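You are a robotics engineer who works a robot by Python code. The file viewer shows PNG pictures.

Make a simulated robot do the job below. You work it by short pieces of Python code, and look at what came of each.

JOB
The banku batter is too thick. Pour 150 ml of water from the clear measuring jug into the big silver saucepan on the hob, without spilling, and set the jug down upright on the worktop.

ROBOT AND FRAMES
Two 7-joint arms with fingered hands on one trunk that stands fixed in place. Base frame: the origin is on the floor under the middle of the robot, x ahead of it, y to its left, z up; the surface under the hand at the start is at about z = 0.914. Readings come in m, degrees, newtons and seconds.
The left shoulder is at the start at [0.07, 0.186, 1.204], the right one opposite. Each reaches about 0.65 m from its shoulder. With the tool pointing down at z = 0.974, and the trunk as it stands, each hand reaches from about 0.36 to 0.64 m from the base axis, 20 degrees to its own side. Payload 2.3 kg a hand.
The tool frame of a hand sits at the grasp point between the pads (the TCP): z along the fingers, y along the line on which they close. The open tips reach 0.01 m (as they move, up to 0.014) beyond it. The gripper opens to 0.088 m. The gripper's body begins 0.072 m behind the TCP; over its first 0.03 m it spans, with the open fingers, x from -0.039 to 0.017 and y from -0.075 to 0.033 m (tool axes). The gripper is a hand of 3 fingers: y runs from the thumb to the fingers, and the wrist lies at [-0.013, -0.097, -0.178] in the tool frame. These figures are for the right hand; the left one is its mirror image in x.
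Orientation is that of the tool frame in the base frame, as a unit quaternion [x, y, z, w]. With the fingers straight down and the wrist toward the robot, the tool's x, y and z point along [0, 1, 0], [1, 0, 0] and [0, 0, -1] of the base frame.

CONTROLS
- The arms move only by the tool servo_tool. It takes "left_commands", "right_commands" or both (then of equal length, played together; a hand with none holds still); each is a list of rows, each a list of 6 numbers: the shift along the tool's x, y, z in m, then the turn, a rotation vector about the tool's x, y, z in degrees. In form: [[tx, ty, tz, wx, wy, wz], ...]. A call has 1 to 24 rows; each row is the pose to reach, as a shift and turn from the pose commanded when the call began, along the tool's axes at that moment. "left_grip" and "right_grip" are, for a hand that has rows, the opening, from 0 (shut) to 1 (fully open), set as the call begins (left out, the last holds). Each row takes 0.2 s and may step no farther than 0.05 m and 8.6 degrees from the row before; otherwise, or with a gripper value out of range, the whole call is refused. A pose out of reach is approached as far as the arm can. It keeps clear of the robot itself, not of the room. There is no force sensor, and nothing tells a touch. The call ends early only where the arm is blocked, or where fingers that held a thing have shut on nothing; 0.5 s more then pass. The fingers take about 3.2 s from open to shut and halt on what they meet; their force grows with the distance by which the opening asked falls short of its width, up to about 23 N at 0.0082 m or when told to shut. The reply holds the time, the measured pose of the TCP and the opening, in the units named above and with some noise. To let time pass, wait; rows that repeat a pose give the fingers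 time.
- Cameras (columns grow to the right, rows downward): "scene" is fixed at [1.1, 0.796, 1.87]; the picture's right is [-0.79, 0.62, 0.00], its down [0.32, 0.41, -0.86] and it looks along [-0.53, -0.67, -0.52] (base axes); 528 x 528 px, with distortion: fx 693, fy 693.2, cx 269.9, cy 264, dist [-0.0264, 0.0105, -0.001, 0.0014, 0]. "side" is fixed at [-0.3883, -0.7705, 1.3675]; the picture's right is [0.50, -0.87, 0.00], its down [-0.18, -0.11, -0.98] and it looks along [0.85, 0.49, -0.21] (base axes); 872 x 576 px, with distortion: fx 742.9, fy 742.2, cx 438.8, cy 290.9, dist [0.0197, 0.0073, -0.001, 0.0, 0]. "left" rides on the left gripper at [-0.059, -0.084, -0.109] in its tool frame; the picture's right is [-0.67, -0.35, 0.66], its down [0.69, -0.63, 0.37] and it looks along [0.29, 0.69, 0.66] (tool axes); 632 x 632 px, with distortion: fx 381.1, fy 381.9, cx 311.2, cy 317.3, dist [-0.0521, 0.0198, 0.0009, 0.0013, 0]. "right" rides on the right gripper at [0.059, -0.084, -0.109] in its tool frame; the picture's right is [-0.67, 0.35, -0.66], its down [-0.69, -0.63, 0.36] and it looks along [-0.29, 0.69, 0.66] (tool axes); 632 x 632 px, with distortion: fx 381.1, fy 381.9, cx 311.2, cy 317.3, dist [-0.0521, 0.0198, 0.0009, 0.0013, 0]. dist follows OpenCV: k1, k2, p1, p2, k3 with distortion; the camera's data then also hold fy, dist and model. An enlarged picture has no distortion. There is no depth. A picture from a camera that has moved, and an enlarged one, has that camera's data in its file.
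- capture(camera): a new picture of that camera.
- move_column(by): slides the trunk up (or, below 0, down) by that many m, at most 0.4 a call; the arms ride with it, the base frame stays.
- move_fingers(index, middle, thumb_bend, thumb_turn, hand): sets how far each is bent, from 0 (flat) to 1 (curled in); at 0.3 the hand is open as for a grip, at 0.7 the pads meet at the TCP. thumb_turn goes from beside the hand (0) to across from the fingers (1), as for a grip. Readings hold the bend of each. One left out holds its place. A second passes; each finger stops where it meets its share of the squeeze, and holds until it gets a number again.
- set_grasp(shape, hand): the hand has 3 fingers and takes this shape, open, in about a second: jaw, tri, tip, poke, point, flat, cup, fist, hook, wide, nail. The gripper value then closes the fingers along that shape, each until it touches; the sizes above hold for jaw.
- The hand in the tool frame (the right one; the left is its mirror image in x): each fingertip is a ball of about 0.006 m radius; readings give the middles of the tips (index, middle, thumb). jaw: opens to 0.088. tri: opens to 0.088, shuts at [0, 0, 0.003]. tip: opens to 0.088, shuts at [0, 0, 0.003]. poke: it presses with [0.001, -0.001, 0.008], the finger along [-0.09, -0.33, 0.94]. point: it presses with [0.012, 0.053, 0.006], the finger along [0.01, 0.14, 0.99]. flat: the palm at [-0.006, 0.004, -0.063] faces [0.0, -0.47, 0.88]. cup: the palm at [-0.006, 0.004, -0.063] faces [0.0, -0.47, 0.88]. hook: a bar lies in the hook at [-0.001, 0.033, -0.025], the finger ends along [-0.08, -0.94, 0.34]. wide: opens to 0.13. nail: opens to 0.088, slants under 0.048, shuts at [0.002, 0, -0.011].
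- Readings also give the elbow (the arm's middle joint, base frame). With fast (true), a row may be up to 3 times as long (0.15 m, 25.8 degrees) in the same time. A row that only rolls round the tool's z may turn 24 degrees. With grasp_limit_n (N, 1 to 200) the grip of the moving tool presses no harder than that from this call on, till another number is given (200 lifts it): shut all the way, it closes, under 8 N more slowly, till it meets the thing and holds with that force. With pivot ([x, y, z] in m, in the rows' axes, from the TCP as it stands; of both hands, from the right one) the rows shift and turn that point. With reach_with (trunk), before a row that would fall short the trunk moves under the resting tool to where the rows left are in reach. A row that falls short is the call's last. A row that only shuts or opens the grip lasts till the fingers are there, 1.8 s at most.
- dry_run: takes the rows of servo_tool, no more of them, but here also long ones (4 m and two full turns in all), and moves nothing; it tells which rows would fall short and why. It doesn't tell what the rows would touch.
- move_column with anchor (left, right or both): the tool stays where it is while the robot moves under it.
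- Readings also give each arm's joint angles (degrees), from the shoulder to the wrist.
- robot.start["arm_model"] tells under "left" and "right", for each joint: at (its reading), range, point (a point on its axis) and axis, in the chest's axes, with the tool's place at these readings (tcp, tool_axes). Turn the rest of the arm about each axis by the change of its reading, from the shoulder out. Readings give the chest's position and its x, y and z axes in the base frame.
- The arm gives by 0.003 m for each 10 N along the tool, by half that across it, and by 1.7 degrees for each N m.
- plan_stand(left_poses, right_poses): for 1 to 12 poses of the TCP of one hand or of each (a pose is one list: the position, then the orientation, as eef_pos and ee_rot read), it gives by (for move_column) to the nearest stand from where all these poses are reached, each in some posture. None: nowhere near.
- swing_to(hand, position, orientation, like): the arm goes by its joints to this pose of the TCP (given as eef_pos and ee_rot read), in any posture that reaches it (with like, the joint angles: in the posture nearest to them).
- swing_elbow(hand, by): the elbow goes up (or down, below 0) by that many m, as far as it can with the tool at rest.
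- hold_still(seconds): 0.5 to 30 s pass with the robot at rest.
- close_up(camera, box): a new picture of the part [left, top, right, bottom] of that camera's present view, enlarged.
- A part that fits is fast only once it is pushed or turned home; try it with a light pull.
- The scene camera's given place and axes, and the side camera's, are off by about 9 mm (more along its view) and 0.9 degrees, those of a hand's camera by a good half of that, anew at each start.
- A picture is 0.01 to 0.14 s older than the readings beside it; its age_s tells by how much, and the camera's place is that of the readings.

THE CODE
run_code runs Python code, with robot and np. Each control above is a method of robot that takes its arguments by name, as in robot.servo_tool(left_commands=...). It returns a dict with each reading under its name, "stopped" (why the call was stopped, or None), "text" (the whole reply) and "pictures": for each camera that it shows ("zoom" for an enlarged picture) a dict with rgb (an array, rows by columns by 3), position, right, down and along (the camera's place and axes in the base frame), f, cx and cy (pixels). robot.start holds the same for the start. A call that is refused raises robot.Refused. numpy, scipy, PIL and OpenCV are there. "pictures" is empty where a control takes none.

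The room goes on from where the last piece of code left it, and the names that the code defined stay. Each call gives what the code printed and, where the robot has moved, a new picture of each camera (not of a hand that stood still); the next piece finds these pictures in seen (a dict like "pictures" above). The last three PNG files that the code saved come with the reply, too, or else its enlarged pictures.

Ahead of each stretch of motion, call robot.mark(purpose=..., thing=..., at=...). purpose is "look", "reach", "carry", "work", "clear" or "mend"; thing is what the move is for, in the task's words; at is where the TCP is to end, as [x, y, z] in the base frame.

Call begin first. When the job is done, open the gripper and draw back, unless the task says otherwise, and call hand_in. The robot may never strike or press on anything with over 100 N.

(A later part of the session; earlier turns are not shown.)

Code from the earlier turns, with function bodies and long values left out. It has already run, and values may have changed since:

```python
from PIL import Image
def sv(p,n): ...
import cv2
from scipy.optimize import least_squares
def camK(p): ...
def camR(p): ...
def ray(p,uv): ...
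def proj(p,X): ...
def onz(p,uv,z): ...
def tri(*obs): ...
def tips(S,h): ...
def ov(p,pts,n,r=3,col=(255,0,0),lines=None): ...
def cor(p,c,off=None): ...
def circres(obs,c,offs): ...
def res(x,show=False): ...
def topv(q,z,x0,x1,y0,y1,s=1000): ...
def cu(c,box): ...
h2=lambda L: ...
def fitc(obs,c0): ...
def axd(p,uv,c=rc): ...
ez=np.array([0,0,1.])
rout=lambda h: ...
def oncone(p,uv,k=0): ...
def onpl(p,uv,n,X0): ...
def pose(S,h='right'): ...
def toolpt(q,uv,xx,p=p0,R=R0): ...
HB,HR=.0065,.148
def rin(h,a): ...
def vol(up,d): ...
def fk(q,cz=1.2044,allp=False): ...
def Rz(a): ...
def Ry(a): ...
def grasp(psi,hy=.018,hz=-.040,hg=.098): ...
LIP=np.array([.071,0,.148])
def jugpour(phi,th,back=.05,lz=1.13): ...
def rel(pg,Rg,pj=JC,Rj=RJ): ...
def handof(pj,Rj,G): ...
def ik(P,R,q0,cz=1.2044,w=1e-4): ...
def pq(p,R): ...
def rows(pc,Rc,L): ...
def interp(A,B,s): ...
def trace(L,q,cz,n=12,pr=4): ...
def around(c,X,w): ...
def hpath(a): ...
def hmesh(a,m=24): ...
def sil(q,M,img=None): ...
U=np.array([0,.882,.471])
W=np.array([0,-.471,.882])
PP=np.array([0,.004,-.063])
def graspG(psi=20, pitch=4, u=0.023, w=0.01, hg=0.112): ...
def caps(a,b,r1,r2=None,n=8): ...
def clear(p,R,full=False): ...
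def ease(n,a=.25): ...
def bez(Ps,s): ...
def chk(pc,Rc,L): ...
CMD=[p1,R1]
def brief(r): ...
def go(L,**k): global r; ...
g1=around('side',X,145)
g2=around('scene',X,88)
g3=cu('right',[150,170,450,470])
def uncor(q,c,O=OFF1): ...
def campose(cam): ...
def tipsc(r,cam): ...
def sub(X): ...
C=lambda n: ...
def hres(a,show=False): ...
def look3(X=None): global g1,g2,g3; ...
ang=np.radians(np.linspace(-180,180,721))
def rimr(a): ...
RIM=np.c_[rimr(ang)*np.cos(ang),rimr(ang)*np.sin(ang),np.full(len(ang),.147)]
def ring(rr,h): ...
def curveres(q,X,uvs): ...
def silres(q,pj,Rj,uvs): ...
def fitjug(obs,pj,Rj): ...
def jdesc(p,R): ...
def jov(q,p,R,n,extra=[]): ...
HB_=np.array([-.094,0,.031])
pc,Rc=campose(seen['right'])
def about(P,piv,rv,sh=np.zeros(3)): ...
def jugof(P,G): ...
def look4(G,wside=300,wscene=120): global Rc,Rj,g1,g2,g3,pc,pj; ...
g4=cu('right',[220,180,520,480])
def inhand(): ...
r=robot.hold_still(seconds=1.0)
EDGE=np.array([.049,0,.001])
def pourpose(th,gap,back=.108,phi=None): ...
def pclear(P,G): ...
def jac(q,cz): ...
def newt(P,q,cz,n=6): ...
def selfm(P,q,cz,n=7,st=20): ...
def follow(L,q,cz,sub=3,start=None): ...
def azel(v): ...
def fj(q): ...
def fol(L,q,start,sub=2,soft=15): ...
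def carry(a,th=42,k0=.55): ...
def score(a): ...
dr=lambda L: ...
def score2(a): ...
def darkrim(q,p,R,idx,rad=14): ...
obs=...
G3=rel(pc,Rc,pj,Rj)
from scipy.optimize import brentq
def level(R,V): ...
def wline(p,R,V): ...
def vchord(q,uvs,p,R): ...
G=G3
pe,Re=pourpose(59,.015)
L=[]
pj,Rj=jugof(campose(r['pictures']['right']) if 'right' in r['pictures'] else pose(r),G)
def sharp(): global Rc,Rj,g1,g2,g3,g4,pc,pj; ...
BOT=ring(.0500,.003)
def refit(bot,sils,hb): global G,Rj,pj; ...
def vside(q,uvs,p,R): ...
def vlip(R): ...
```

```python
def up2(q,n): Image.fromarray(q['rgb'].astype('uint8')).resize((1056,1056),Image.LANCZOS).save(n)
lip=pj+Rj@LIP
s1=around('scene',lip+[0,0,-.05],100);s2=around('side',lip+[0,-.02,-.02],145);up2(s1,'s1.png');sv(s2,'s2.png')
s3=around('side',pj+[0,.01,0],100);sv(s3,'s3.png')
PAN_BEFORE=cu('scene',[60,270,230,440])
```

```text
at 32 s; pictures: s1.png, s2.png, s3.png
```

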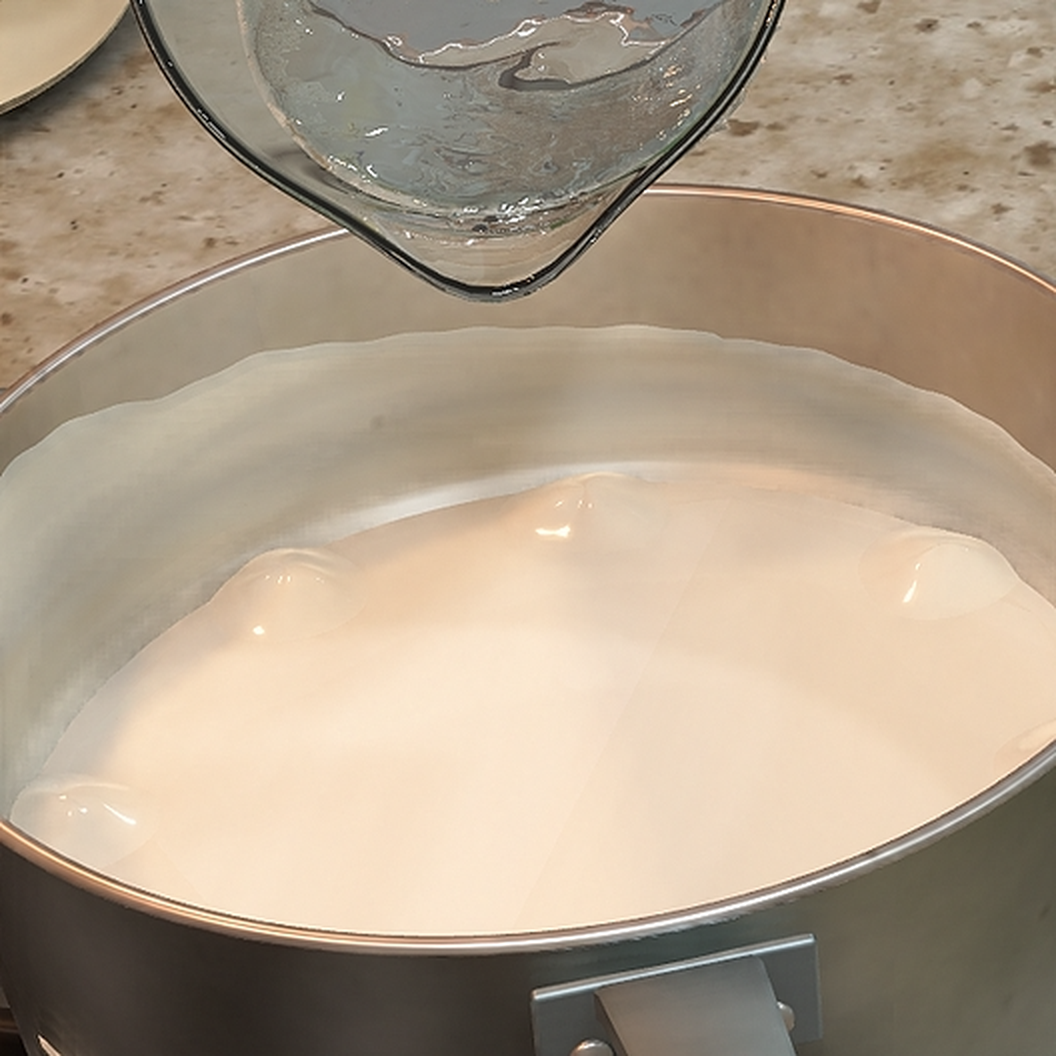

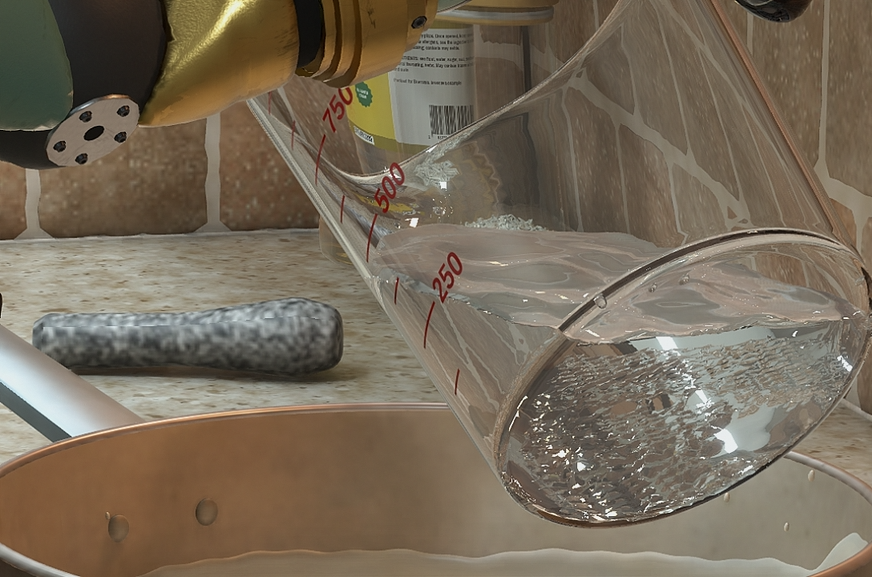

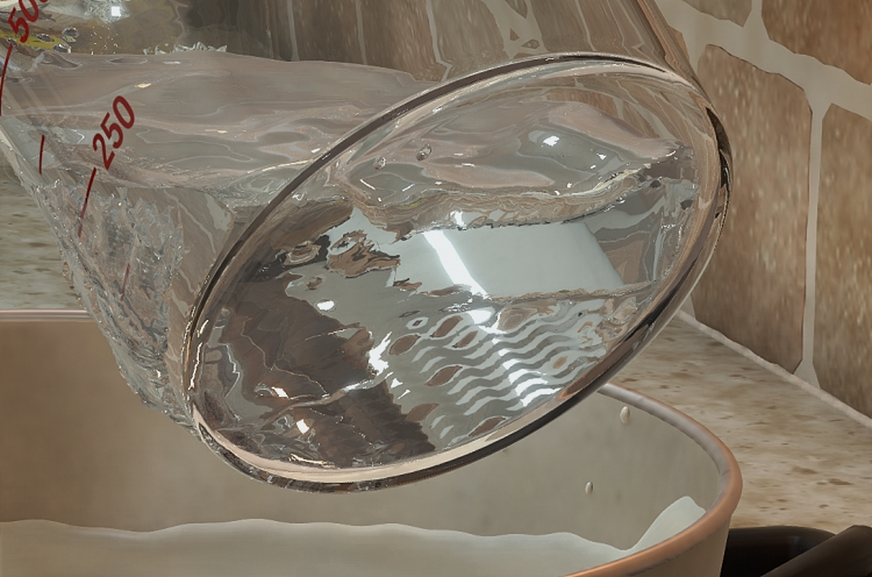

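```python
Ra=Rj.copy()
sharp()
for i in range(3):
    c=robot.capture(camera='right');q=cor(c['pictures']['right'],'right');print(c['text'],c['taken'],np.round(darkrim(q,pj,Rj,[610,630,650,670],25),1).tolist())
```

```text
base [ 0.5476 -0.3342  1.1443] yaw,pitch,roll [62.55 57.66  2.85] tilt 57.7 lowest 1.1029 lip [ 0.6292 -0.1931  1.1634]
taken  [[281.1, 508.8], [290.8, 457.7]]
taken  [[285.9, 508.9], [293.8, 457.3]]
taken  [[280.1, 508.9], [290.6, 457.8]]
at 36 s; pictures: g1.png, g2.png, g3.png
```

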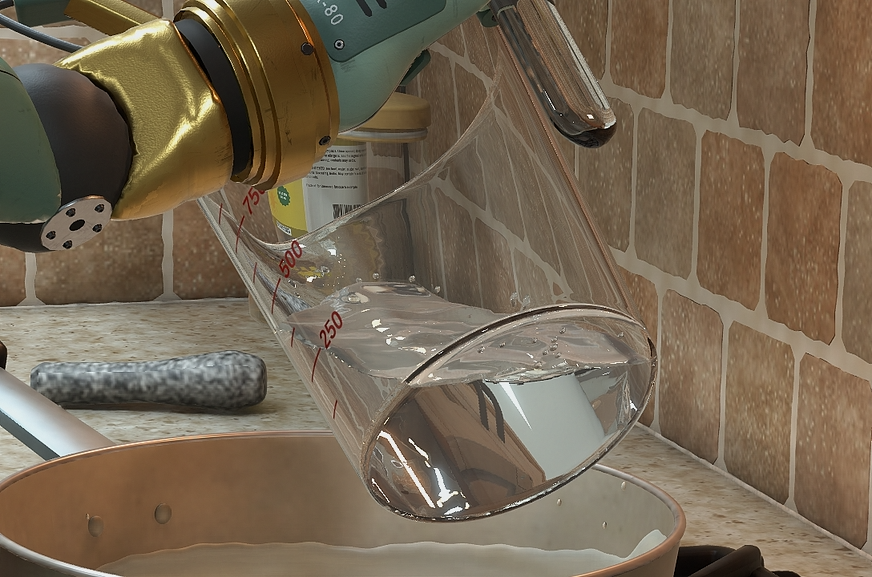

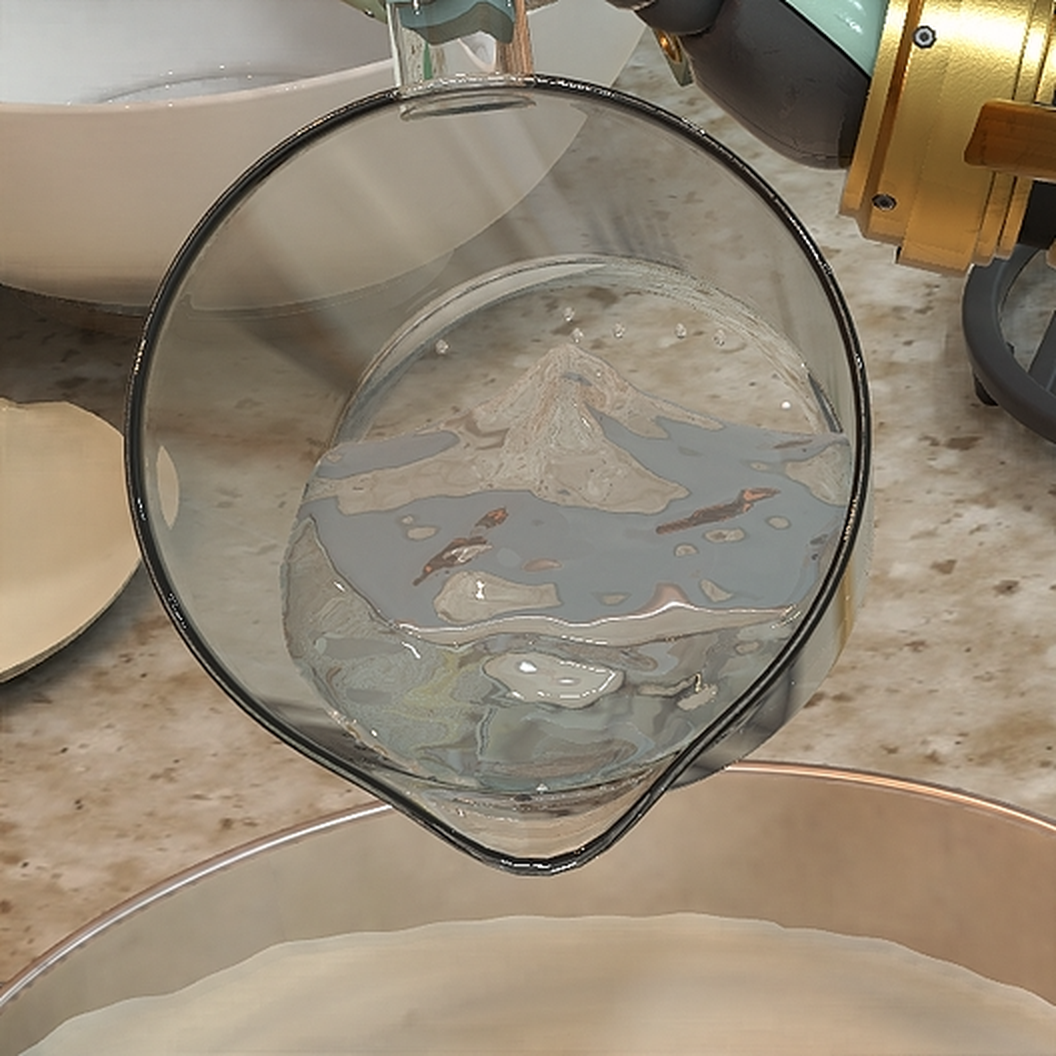

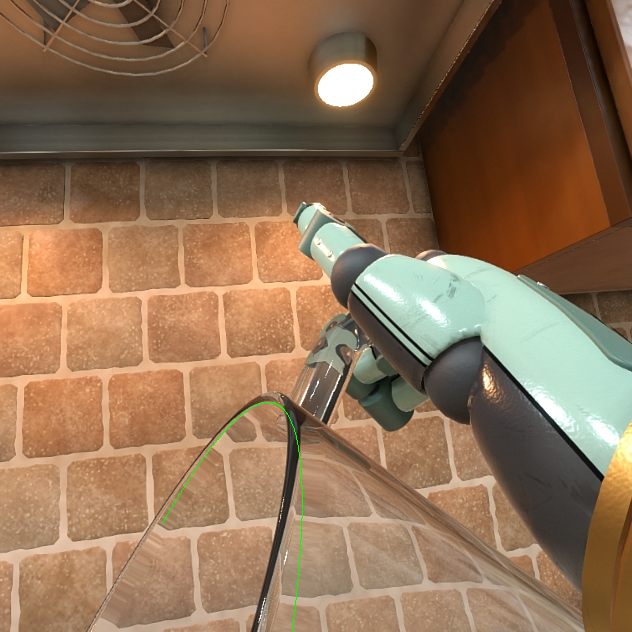

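```python
obs=[(g2,RIM,h2([(135,450),(150,335),(200,235),(270,157),(350,107),(580,86),(680,124),(770,193),(835,295),(864,420),(850,540),(800,645),(720,735),(660,797),(605,848),(540,867),(480,852),(420,812),(340,759),(260,710),(185,620),(147,530)])),
(g1,BOT,[(361,470),(378,503),(420,520),(470,521),(530,503),(590,467),(635,420),(657,365),(648,330),(620,310)]),
(g1,'s',[(205,212),(280,342),(350,463),(625,290),(560,163),(515,72)]),(g1,HB_,(595,141)),
(g3,RIM,[(100,615),(135,558),(180,492),(230,430),(270,398),(285,402),(294,440),(288,500),(275,560),(260,620)])]
pj,Rj=fitjug(obs,pj,Rj);jdesc(pj,Rj);G=rel(pc,Rc,pj,Rj);inhand();print(pclear((pc,Rc),G))
Image.fromarray(g3['rgb'][280:460,260:440].astype('uint8')).resize((900,900),Image.LANCZOS).save('o1.png')
```

```text
res [-0.8 -0.8 -0.6 -0.8 -0.8  0.4  0.7  0.7  1.   0.8  0.3 -0.3 -1.  -1.
 -0.5  0.3 -0.1 -0.3  0.1 -0.7 -0.6 -0.7  1.3 -0.4 -2.  -1.9 -2.1 -2.3
 -2.4 -1.1  1.1  2.2 -0.8 -0.2  0.3 -1.1 -2.3 -2.8  0.4  0.2 -0.9 -0.4
  0.5  1.3  1.6  0.5 -0.7 -1.  -0.8 -0.8]
base [ 0.5454 -0.3227  1.1408] yaw,pitch,roll [63.24 53.64  5.91] tilt 53.86 lowest 1.1013 lip [ 0.6313 -0.1862  1.1709]
0.08 x,u,w [-0.0349  0.0046 -0.0028]
0.1 x,u,w [-0.0153  0.0058  0.0013]
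0.12 x,u,w [0.0042 0.007  0.0053]
e,n,z in x,u,w [[-0.1369  0.1821  0.9737]
 [-0.6856 -0.7267  0.0395]
 [ 0.7148 -0.6622  0.2243]]
[ 0.0057 -0.0028  0.0115]
[-0.0083 -0.0013  0.008 ]
[0.0414 0.0441 0.0074]
(26, 110, 1.1, 54)
at 36 s; pictures: o1.png
```

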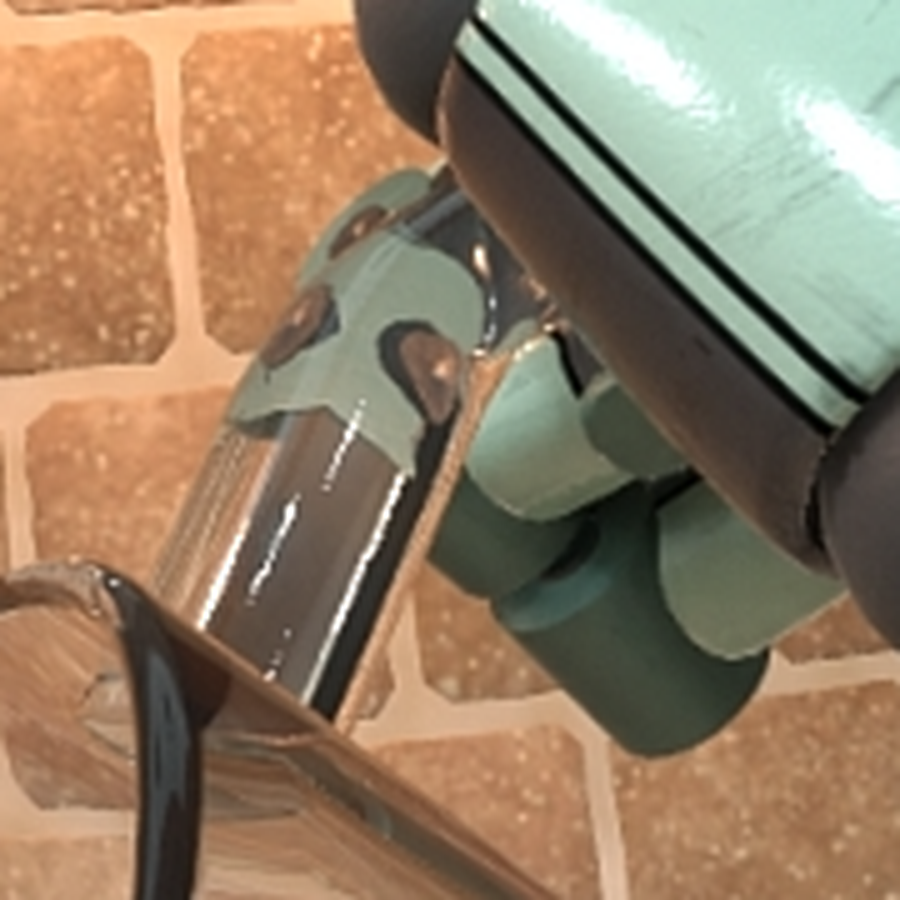

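```python
def rimrow(q,vs=(480,550,620),u0=200,u1=380):
    g=cv2.GaussianBlur(np.asarray(q['rgb']).astype('float32').mean(2),(0,0),2.5);return [int(u0+np.argmin(g[v,u0:u1])) for v in vs]
print(rimrow(g3))
for i in range(2):
    r=robot.hold_still(seconds=.5);q=robot.capture(camera='right')['pictures']['right'];print(r['t'],r['right_fingertips'],rimrow(q))
sharp();print(rimrow(g3))
```

```text
[290, 275, 256]
38.9 [[0.0057, -0.0039, -0.0542], [-0.0084, -0.0025, -0.0562], [0.0414, 0.0394, -0.0357]] [282, 263, 240]
39.6 [[0.0057, -0.0039, -0.0542], [-0.0084, -0.0025, -0.0562], [0.0414, 0.0394, -0.0357]] [286, 269, 249]
base [ 0.5454 -0.3228  1.1409] yaw,pitch,roll [63.22 53.65  5.89] tilt 53.87 lowest 1.1013 lip [ 0.6313 -0.1862  1.1709]
[283, 265, 243]
at 40 s; pictures: scene, side, g1.png, g2.png, g3.png
```

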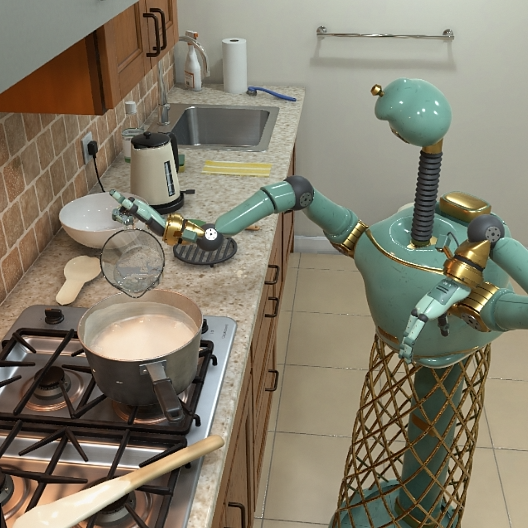

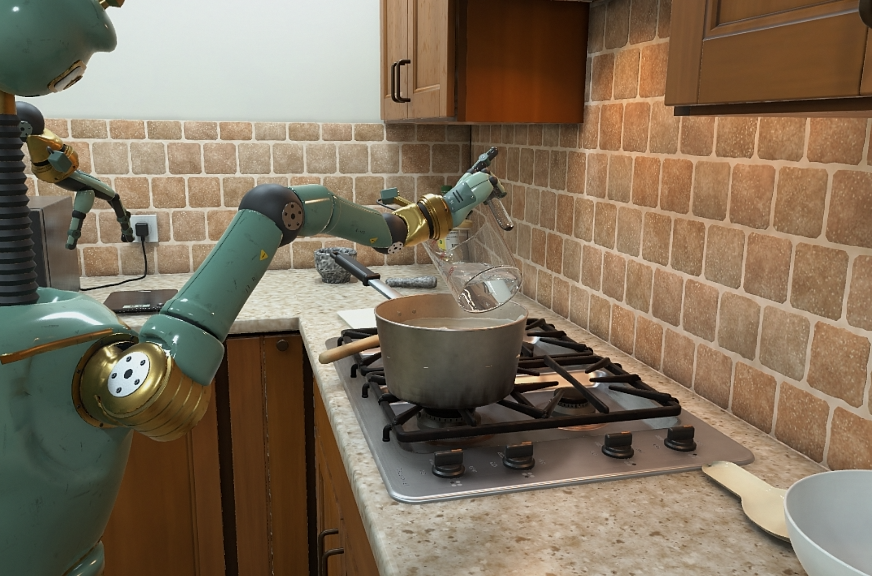

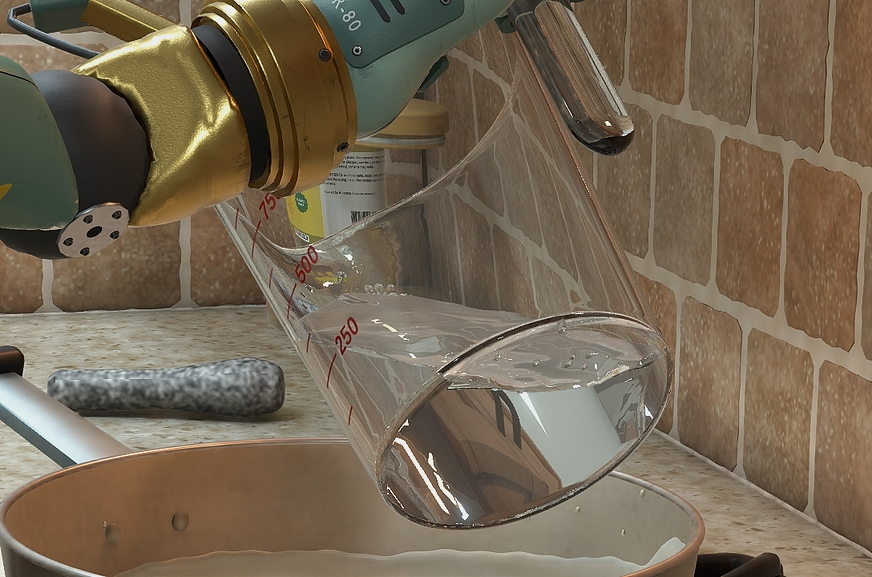

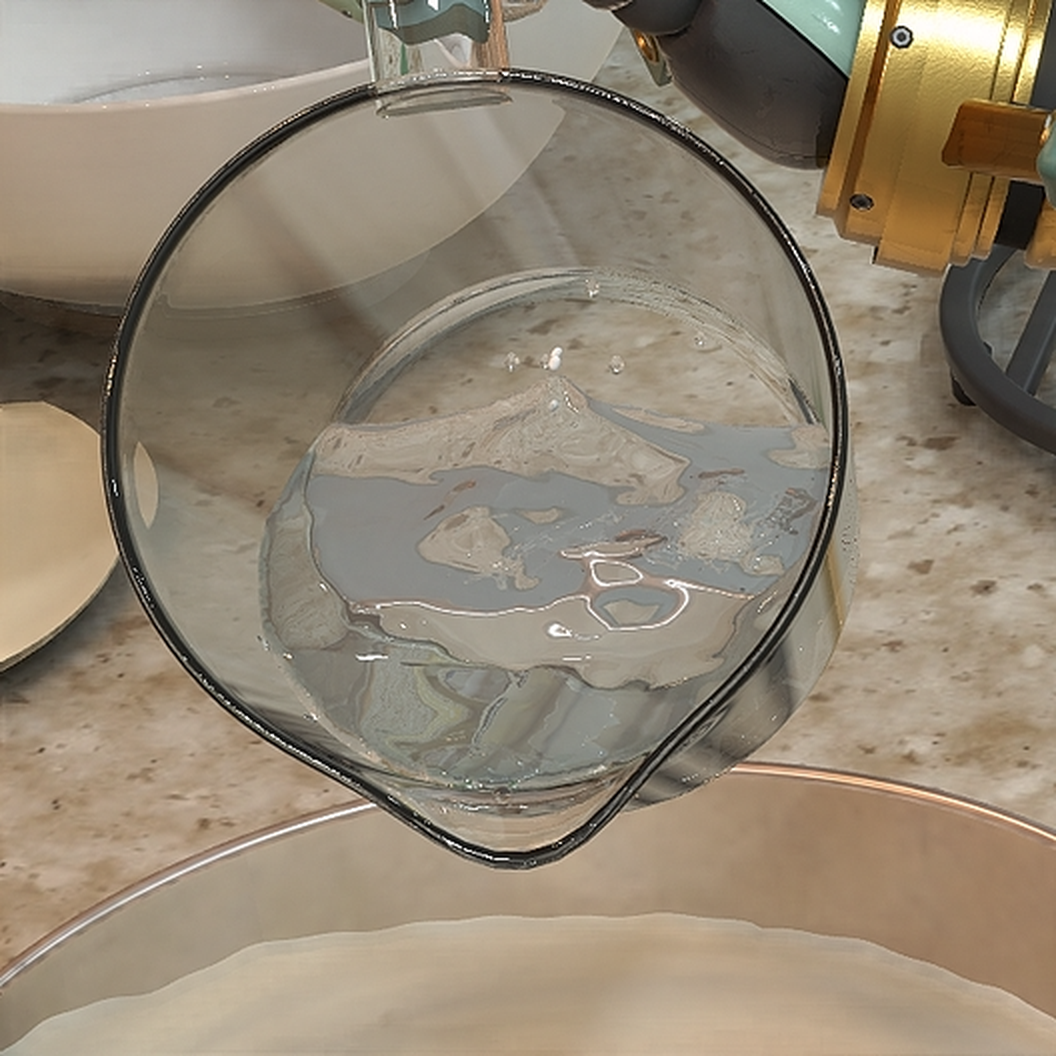

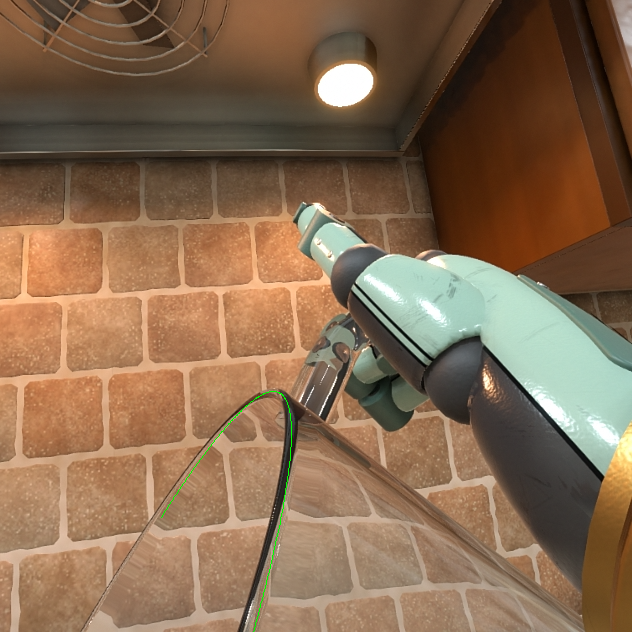

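```python
GP=PP+.006*U+.003*W+np.array([-.003,0,0])
def tilt(d,n,fwd=.0007,dz=0):
    st=tuple(CMD);piv=st[0]+st[1]@GP;ax=np.cross(ez,Rj[:,2]);ax/=np.linalg.norm(ax);f=np.cross(ax,ez)
    go([about(st,piv,ax*d*s,(f*fwd*d+ez*dz)*s) for s in ease(n,.45)])
tilt(8,12)
sharp();print(rimrow(g3))
print([rimrow(robot.capture(camera='right')['pictures']['right'],u0=150) for i in range(3)])
```

```text
{'t': 45.3, 'stopped': None, 'right_eef_pos': [0.6276, -0.2959, 1.2705], 'right_ee_rot': [0.736, 0.273, 0.523, 0.331], 'right_gripper_width': 0.0, 'right_bend': [1.0, 1.0, 0.77, 0.12], 'right_fingertips': [[0.0057, -0.0039, -0.0542], [-0.0084, -0.0017, -0.0571], [0.0414, 0.0394, -0.0357]], 'right_joint angles': [139.5, -0.6, -7.2, 67.2, 45.6, 43.4, -1.8], 'right_elbow': [0.2328, -0.187, 1.2743], 'chest position': [0.0051, 0.0006, 1.1135]}
["right joints allow a turn about the tool's z of: [50.0, -110.0]"]
err mm [-1.   0.3  2.4] deg [-0.17 -0.18 -0.28]
base [ 0.5365 -0.3324  1.1496] yaw,pitch,roll [65.4  61.43  8.48] tilt 61.77 lowest 1.1064 lip [ 0.624  -0.1937  1.1572]
[280, 259, 236]
[[273, 247, 221], [274, 250, 225], [266, 239, 211]]
at 47 s; pictures: scene, right, side, g1.png, g2.png, g3.png
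```

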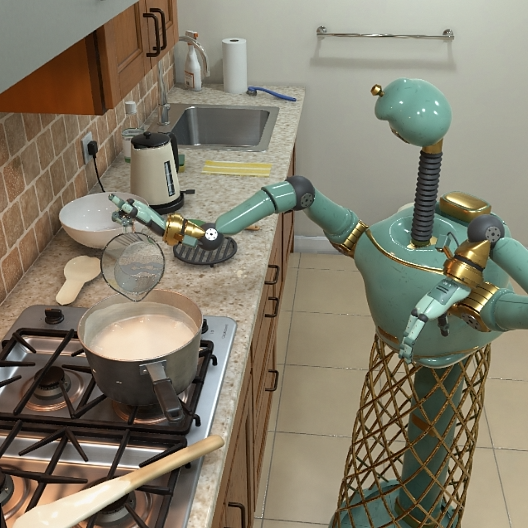

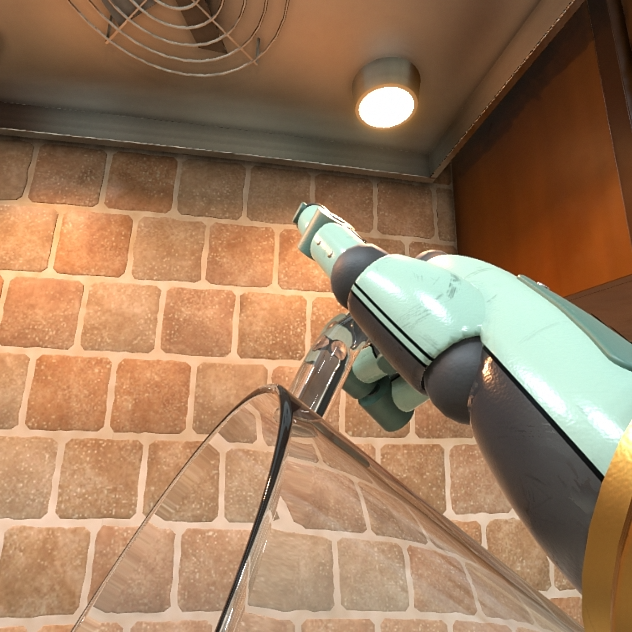

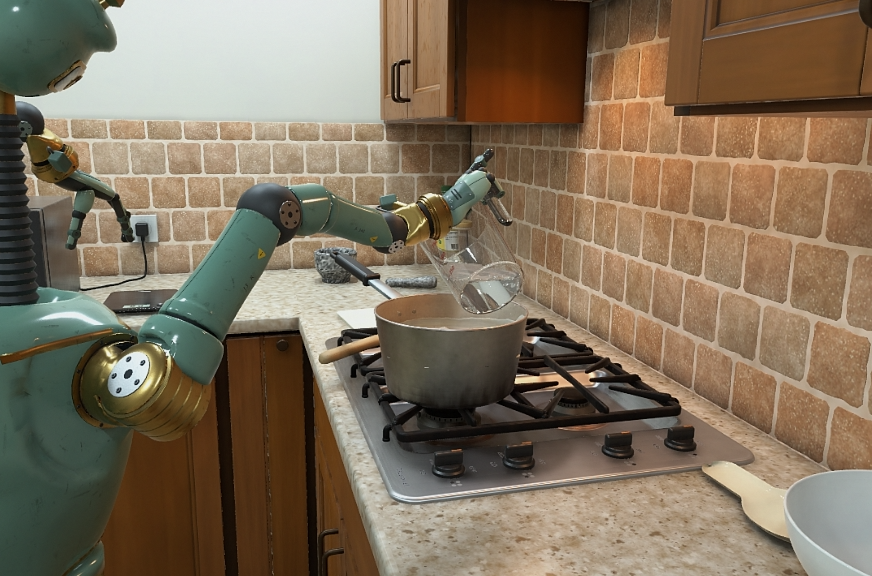

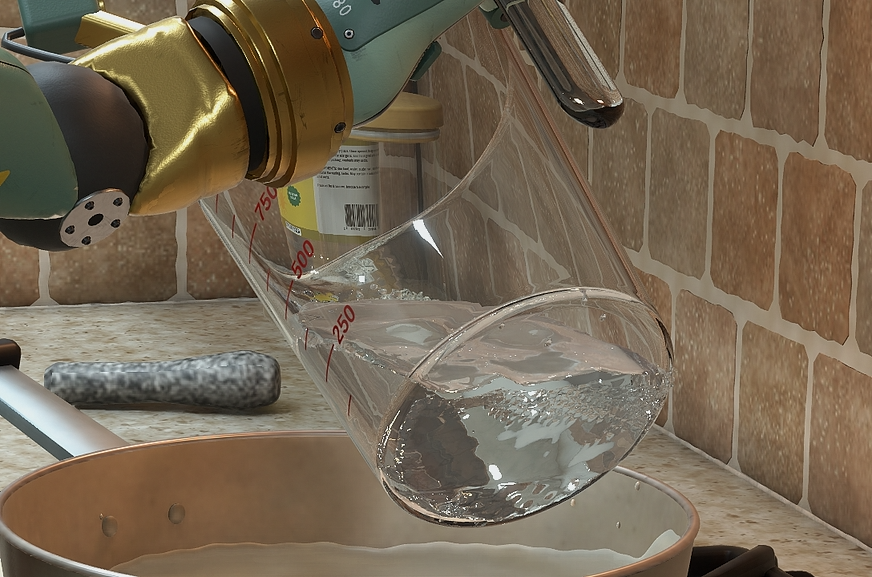

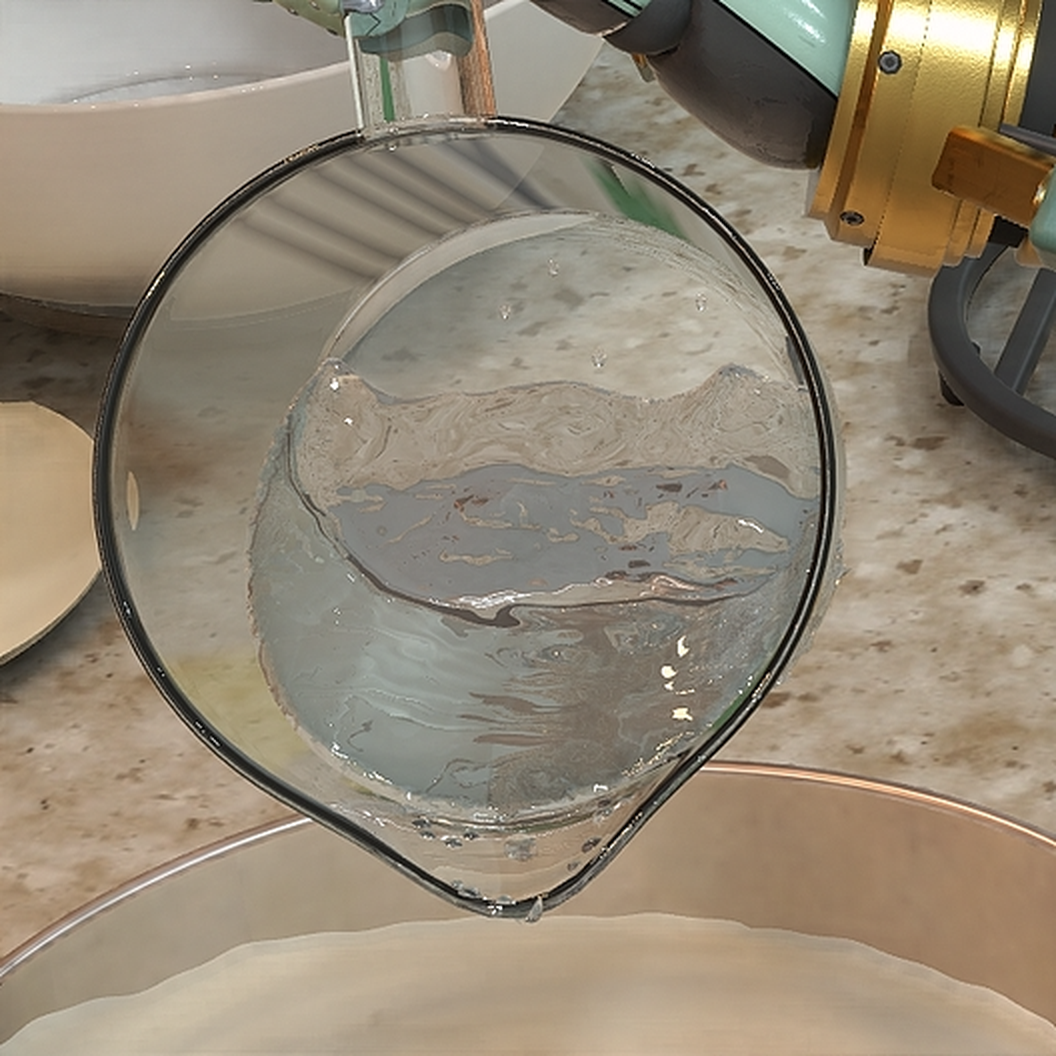

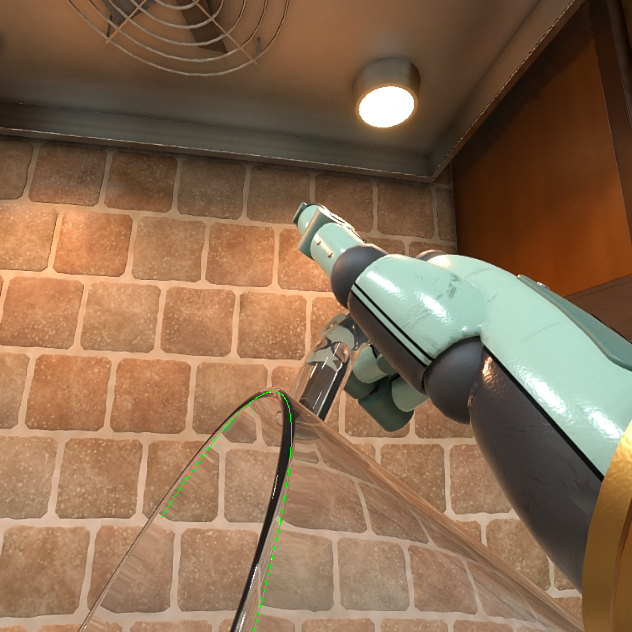

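```python
obs=[(g2,RIM,h2([(102,480),(118,370),(165,275),(235,200),(310,153),(540,127),(640,162),(730,230),(795,325),(826,460),(815,580),(765,685),(690,775),(630,840),(575,890),(510,910),(450,893),(390,856),(310,803),(230,750),(155,660),(115,570)])),
(g1,BOT,[(378,470),(395,503),(430,521),(480,526),(540,512),(600,479),(645,435),(671,380),(666,335),(640,300)]),
(g1,'s',[(205,212),(285,335),(365,462),(635,275),(570,150),(520,55)]),(g1,HB_,(603,121))]
pj,Rj=fitjug(obs,pj,Rj);jdesc(pj,Rj);G=rel(pc,Rc,pj,Rj);inhand();print(pclear((pc,Rc),G))
print('scene',vchord(g2,h2([(400,400),(560,388),(670,385)]),pj,Rj),vlip(Rj))
def handfit(q,pts,G):
    # rotation about the grip point (and a little shift) from the hand camera's rim
    p_,R_=jugof((pc,Rc),G);piv=pc+Rc@GP
    def f(d):
        p,R=about((p_,R_),piv,d[:3]-10,(d[3:]-10)/1000);return np.r_[np.array(curveres(q,RIM@R.T+p,pts))/.4,(d[3:]-10)/1.,(d[:3]-10)/8]
    s=least_squares(f,np.full(6,10.),diff_step=1e-3);print(np.round(s.fun,1));return about((p_,R_),piv,s.x[:3]-10,(s.x[3:]-10)/1000)
pj,Rj=handfit(g3,[(88,615),(125,560),(170,497),(225,425),(262,393),(282,400),(286,440),(280,480),(259,550),(236,620)],G);jdesc(pj,Rj);inhand()
pj,Rj=handfit(cor(seen['right'],'right'),[(82,618),(122,560),(167,497),(222,420),(262,389),(283,398),(281,440),(271,480),(247,550),(221,620)],G);jdesc(pj,Rj);inhand()
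```

```text
res [-0.  -0.2 -0.1  0.   0.1  0.3  0.1  0.1  0.1  0.6  0.  -0.1 -0.9 -0.7
  0.1  0.3 -0.1 -0.5  0.5  0.4  0.5  0.2 -0.1  0.1 -0.5 -0.3 -0.1  0.1
  0.2  0.2 -0.4  1.  -0.3 -0.4  0.3 -0.3  0.2  0.4  0.2 -1. ]
base [ 0.5416 -0.3238  1.1455] yaw,pitch,roll [67.04 58.18 10.87] tilt 58.82 lowest 1.1035 lip [ 0.6301 -0.1865  1.1618]
0.08 x,u,w [-0.0346  0.0044  0.0031]
0.1 x,u,w [-0.015   0.0066  0.0066]
0.12 x,u,w [0.0046 0.0088 0.0101]
e,n,z in x,u,w [[-0.0802  0.2012  0.9763]
 [-0.6992 -0.7092  0.0887]
 [ 0.7102 -0.6755  0.1975]]
[ 0.0057 -0.0028  0.0115]
[-0.0084 -0.0022  0.0079]
[0.0414 0.0441 0.0074]
(24, 113, 1.103, 59)
scene [277, 292, 293] 277.5323270548154
[-0.7  0.1  1.  -0.  -0.   1.1 -0.9 -1.6  0.2  0.9 -0.8 -0.9 -1.4  0.3
  0.4  0.3]
base [ 0.5336 -0.321   1.1451] yaw,pitch,roll [76.16 57.26 18.37] tilt 59.12 lowest 1.103 lip [ 0.6163 -0.1802  1.1613]
0.08 x,u,w [-0.0362  0.0035  0.0031]
0.1 x,u,w [-0.0167  0.0056  0.0067]
0.12 x,u,w [0.0029 0.0077 0.0103]
e,n,z in x,u,w [[-0.0686  0.204   0.9766]
 [-0.7582 -0.6467  0.0819]
 [ 0.6482 -0.7348  0.199 ]]
[ 0.0057 -0.0028  0.0115]
[-0.0084 -0.0022  0.0079]
[0.0414 0.0441 0.0074]
[-0.4  0.4  1.  -1.8  1.   0.4 -1.  -0.9  0.2  0.7 -0.6 -0.7 -0.7  0.4
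  0.5  0.3]
base [ 0.5326 -0.3184  1.1456] yaw,pitch,roll [77.07 56.4  19.57] tilt 58.57 lowest 1.1038 lip [ 0.6157 -0.178   1.1636]
0.08 x,u,w [-0.0357  0.0033  0.003 ]
0.1 x,u,w [-0.0161  0.0057  0.0065]
0.12 x,u,w [0.0034 0.0081 0.0101]
e,n,z in x,u,w [[-0.0547  0.2122  0.9757]
 [-0.7656 -0.636   0.0954]
 [ 0.6408 -0.7418  0.1973]]
[ 0.0057 -0.0028  0.0115]
[-0.0084 -0.0022  0.0079]
[0.0414 0.0441 0.0074]
at 47 s; pictures: none, as the robot has not moved
```

```python
pj,Rj=jugof((pc,Rc),G)
tilt(6,12,dz=-.001)
sharp();print(rimrow(g3,u0=150))
s1=around('scene',pj+Rj@LIP+[0,0,-.035],120);up2(s1,'g3.png')
print([rimrow(robot.capture(camera='right')['pictures']['right'],u0=150) for i in range(2)])
```

```text
{'t': 52.0, 'stopped': None, 'right_eef_pos': [0.6285, -0.2938, 1.2669], 'right_ee_rot': [0.738, 0.306, 0.489, 0.35], 'right_gripper_width': 0.0, 'right_bend': [1.0, 1.0, 0.77, 0.12], 'right_fingertips': [[0.0057, -0.0027, -0.0532], [-0.0084, -0.0017, -0.0571], [0.0414, 0.0394, -0.0357]], 'right_joint angles': [139.8, -1.2, -8.6, 67.8, 44.0, 41.4, -4.9], 'right_elbow': [0.2336, -0.1852, 1.2746], 'chest position': [0.005, 0.0007, 1.1135]}
["right joints allow a turn about the tool's z of: [50.0, -100.0]"]
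err mm [-1.4  0.6  2.7] deg [ 0.12 -0.04  0.03]
base [ 0.5353 -0.3323  1.1504] yaw,pitch,roll [70.26 64.03 14.49] tilt 64.91 lowest 1.106 lip [ 0.6242 -0.1943  1.1493]
[264, 236, 208]
[[263, 234, 206], [263, 234, 206]]
at 54 s; pictures: scene, right, side, g1.png, g2.png, g3.png
```

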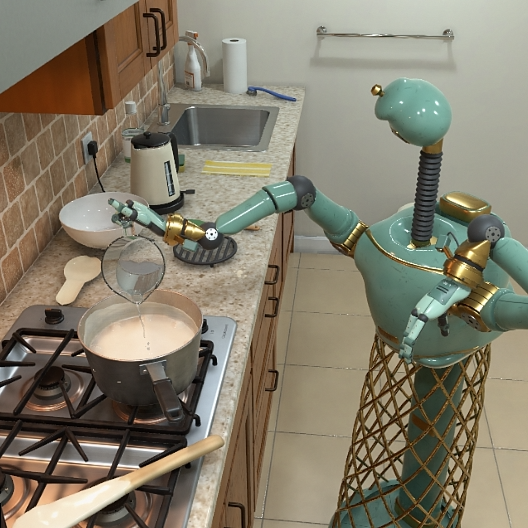

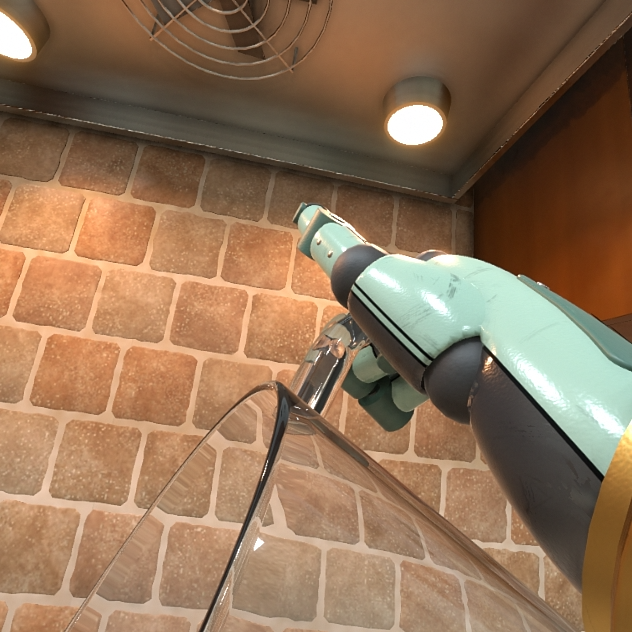

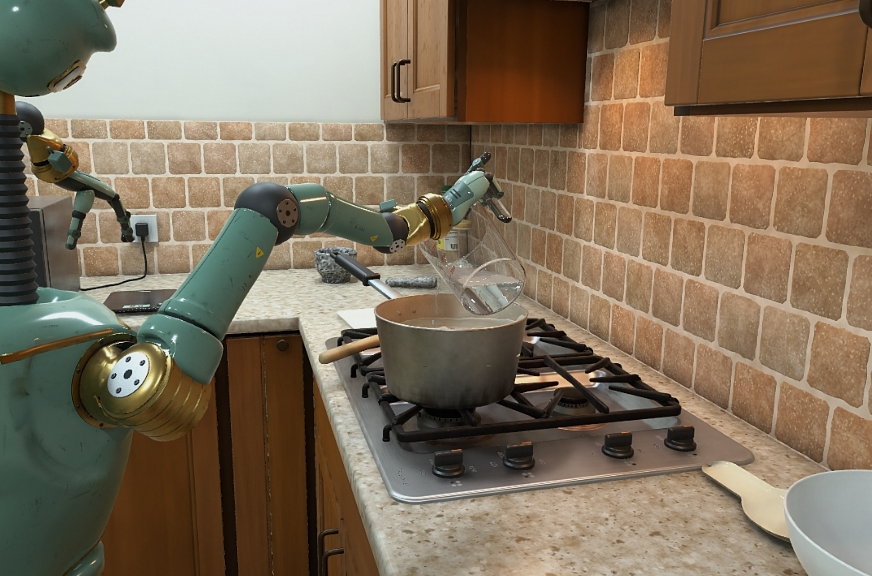

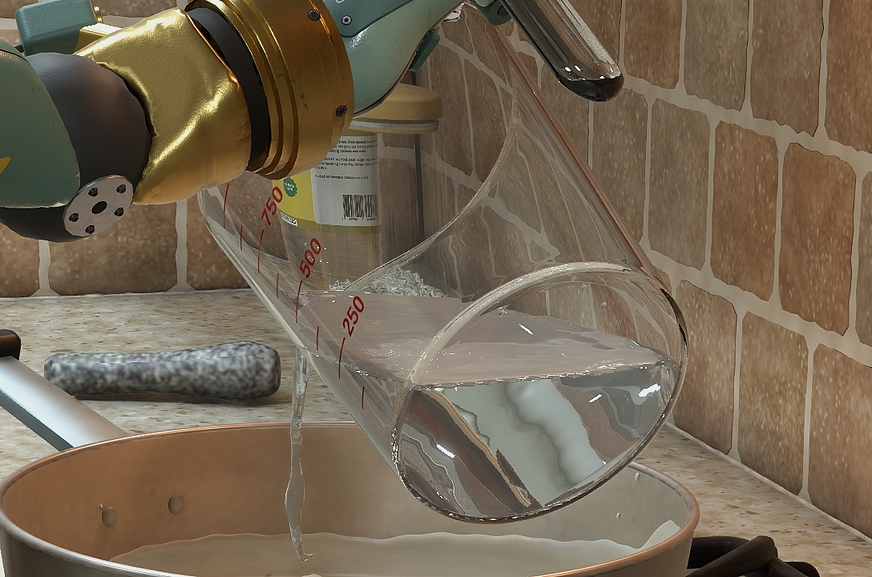

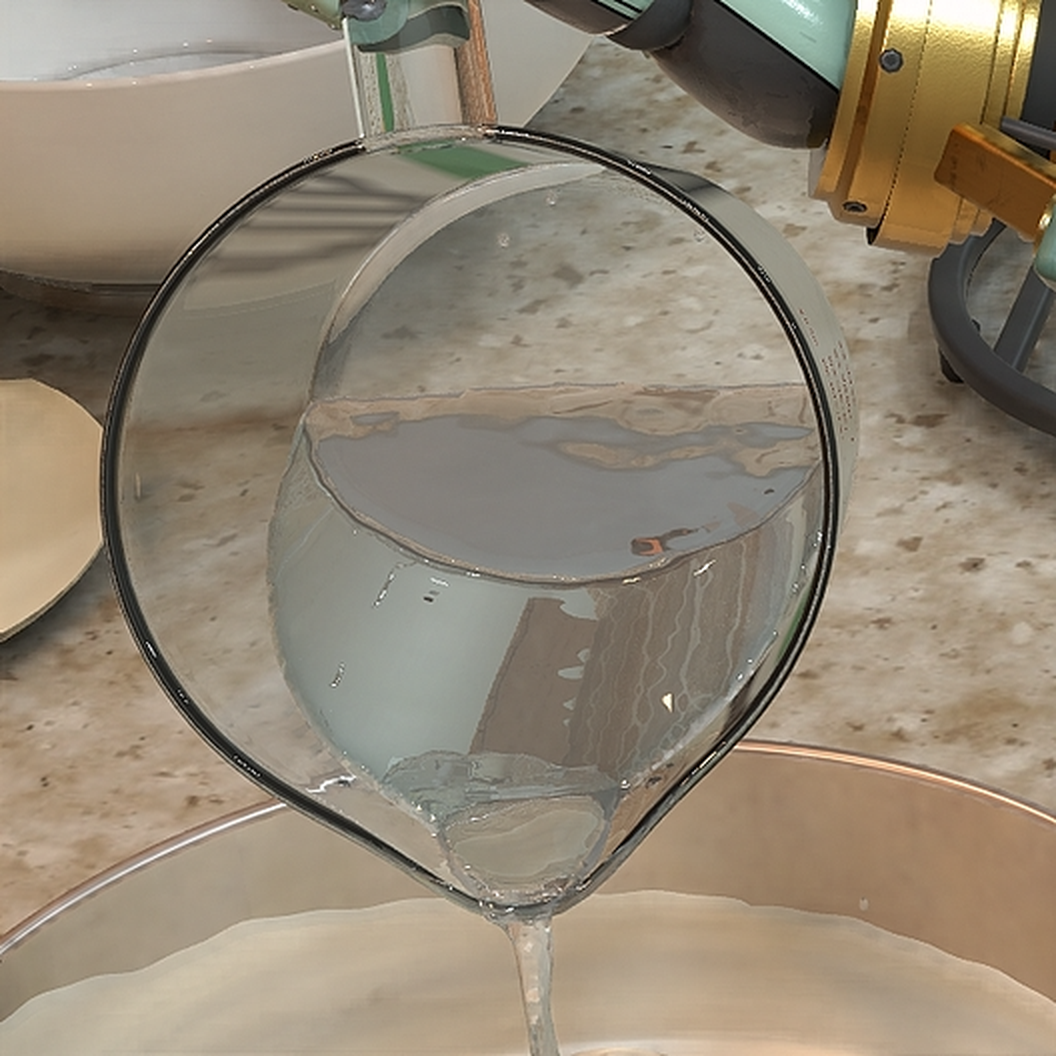

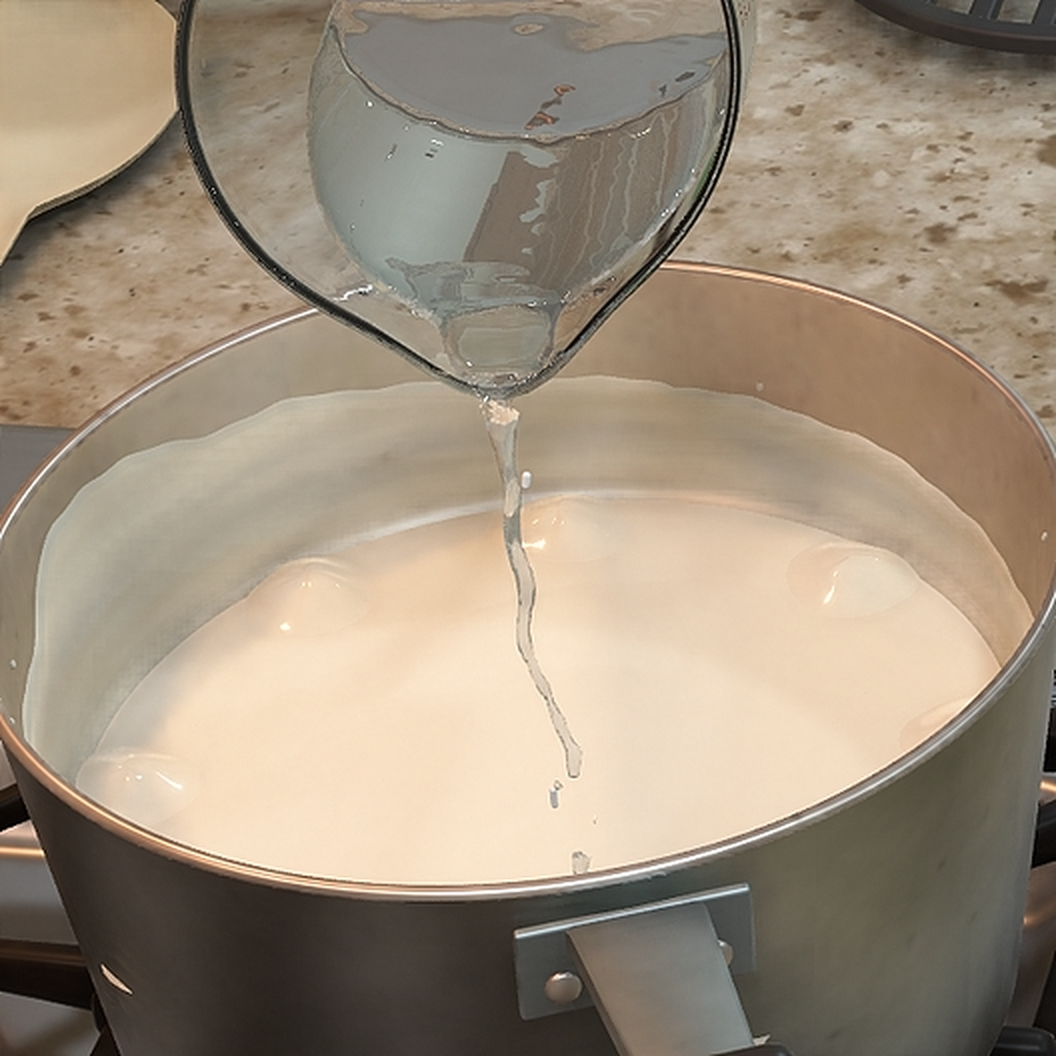

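```python
obs=[(g2,RIM,h2([(110,480),(123,380),(168,282),(235,208),(310,160),(540,138),(640,172),(730,238),(795,332),(829,470),(818,585),(768,692),(692,782),(632,845),(578,893),(450,895),(390,859),(310,808),(230,755),(158,665),(120,570)])),
(g1,BOT,[(392,450),(405,486),(440,513),(490,524),(550,512),(610,478),(660,428),(686,365),(683,320),(660,285)]),
(g1,'s',[(215,237),(295,342),(380,455),(640,250),(580,145),(520,42)]),(g1,HB_,(604,95))]
pj,Rj=fitjug(obs,pj,Rj);jdesc(pj,Rj);G=rel(pc,Rc,pj,Rj);inhand();print(pclear((pc,Rc),G))
print('scene',vchord(g2,h2([(360,400),(440,396),(520,389),(600,385),(680,387),(760,385)]),pj,Rj),'holds',vlip(Rj))
print('side',vside(g1,[(450,385),(520,379),(570,375),(620,367)],pj,Rj))
```

```text
res [ 0.6  0.3 -0.1 -0.2 -0.4  0.4 -0.  -0.3 -0.1  0.3  0.  -0.1 -0.9 -0.6
  0.3 -0.1 -0.7 -0.1 -0.3  0.2  0.4  0.4  0.2 -0.4  0.1  0.  -0.3  0.1
 -0.1  0.1  0.7  0.1  0.   0.2 -0.2  1.7  3.3 -0.  -0.7]
base [ 0.5373 -0.3313  1.1487] yaw,pitch,roll [67.49 63.03 11.66] tilt 63.63 lowest 1.1048 lip [ 0.6267 -0.1937  1.1511]
0.08 x,u,w [-0.0355  0.0033  0.0027]
0.1 x,u,w [-0.0159  0.0057  0.0058]
0.12 x,u,w [0.0037 0.0081 0.0089]
e,n,z in x,u,w [[-0.0621  0.1942  0.979 ]
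 [-0.6849 -0.7216  0.0997]
 [ 0.7258 -0.6644  0.1778]]
[ 0.0057 -0.0013  0.0118]
[-0.0084 -0.0022  0.0079]
[0.0414 0.0441 0.0074]
(17, 114, 1.104, 64)
scene [231, 235, 245, 249, 241, 241] holds 182.13576729584
side [262, 260, 258, 274]
at 54 s; pictures: none, as the robot has not moved
```

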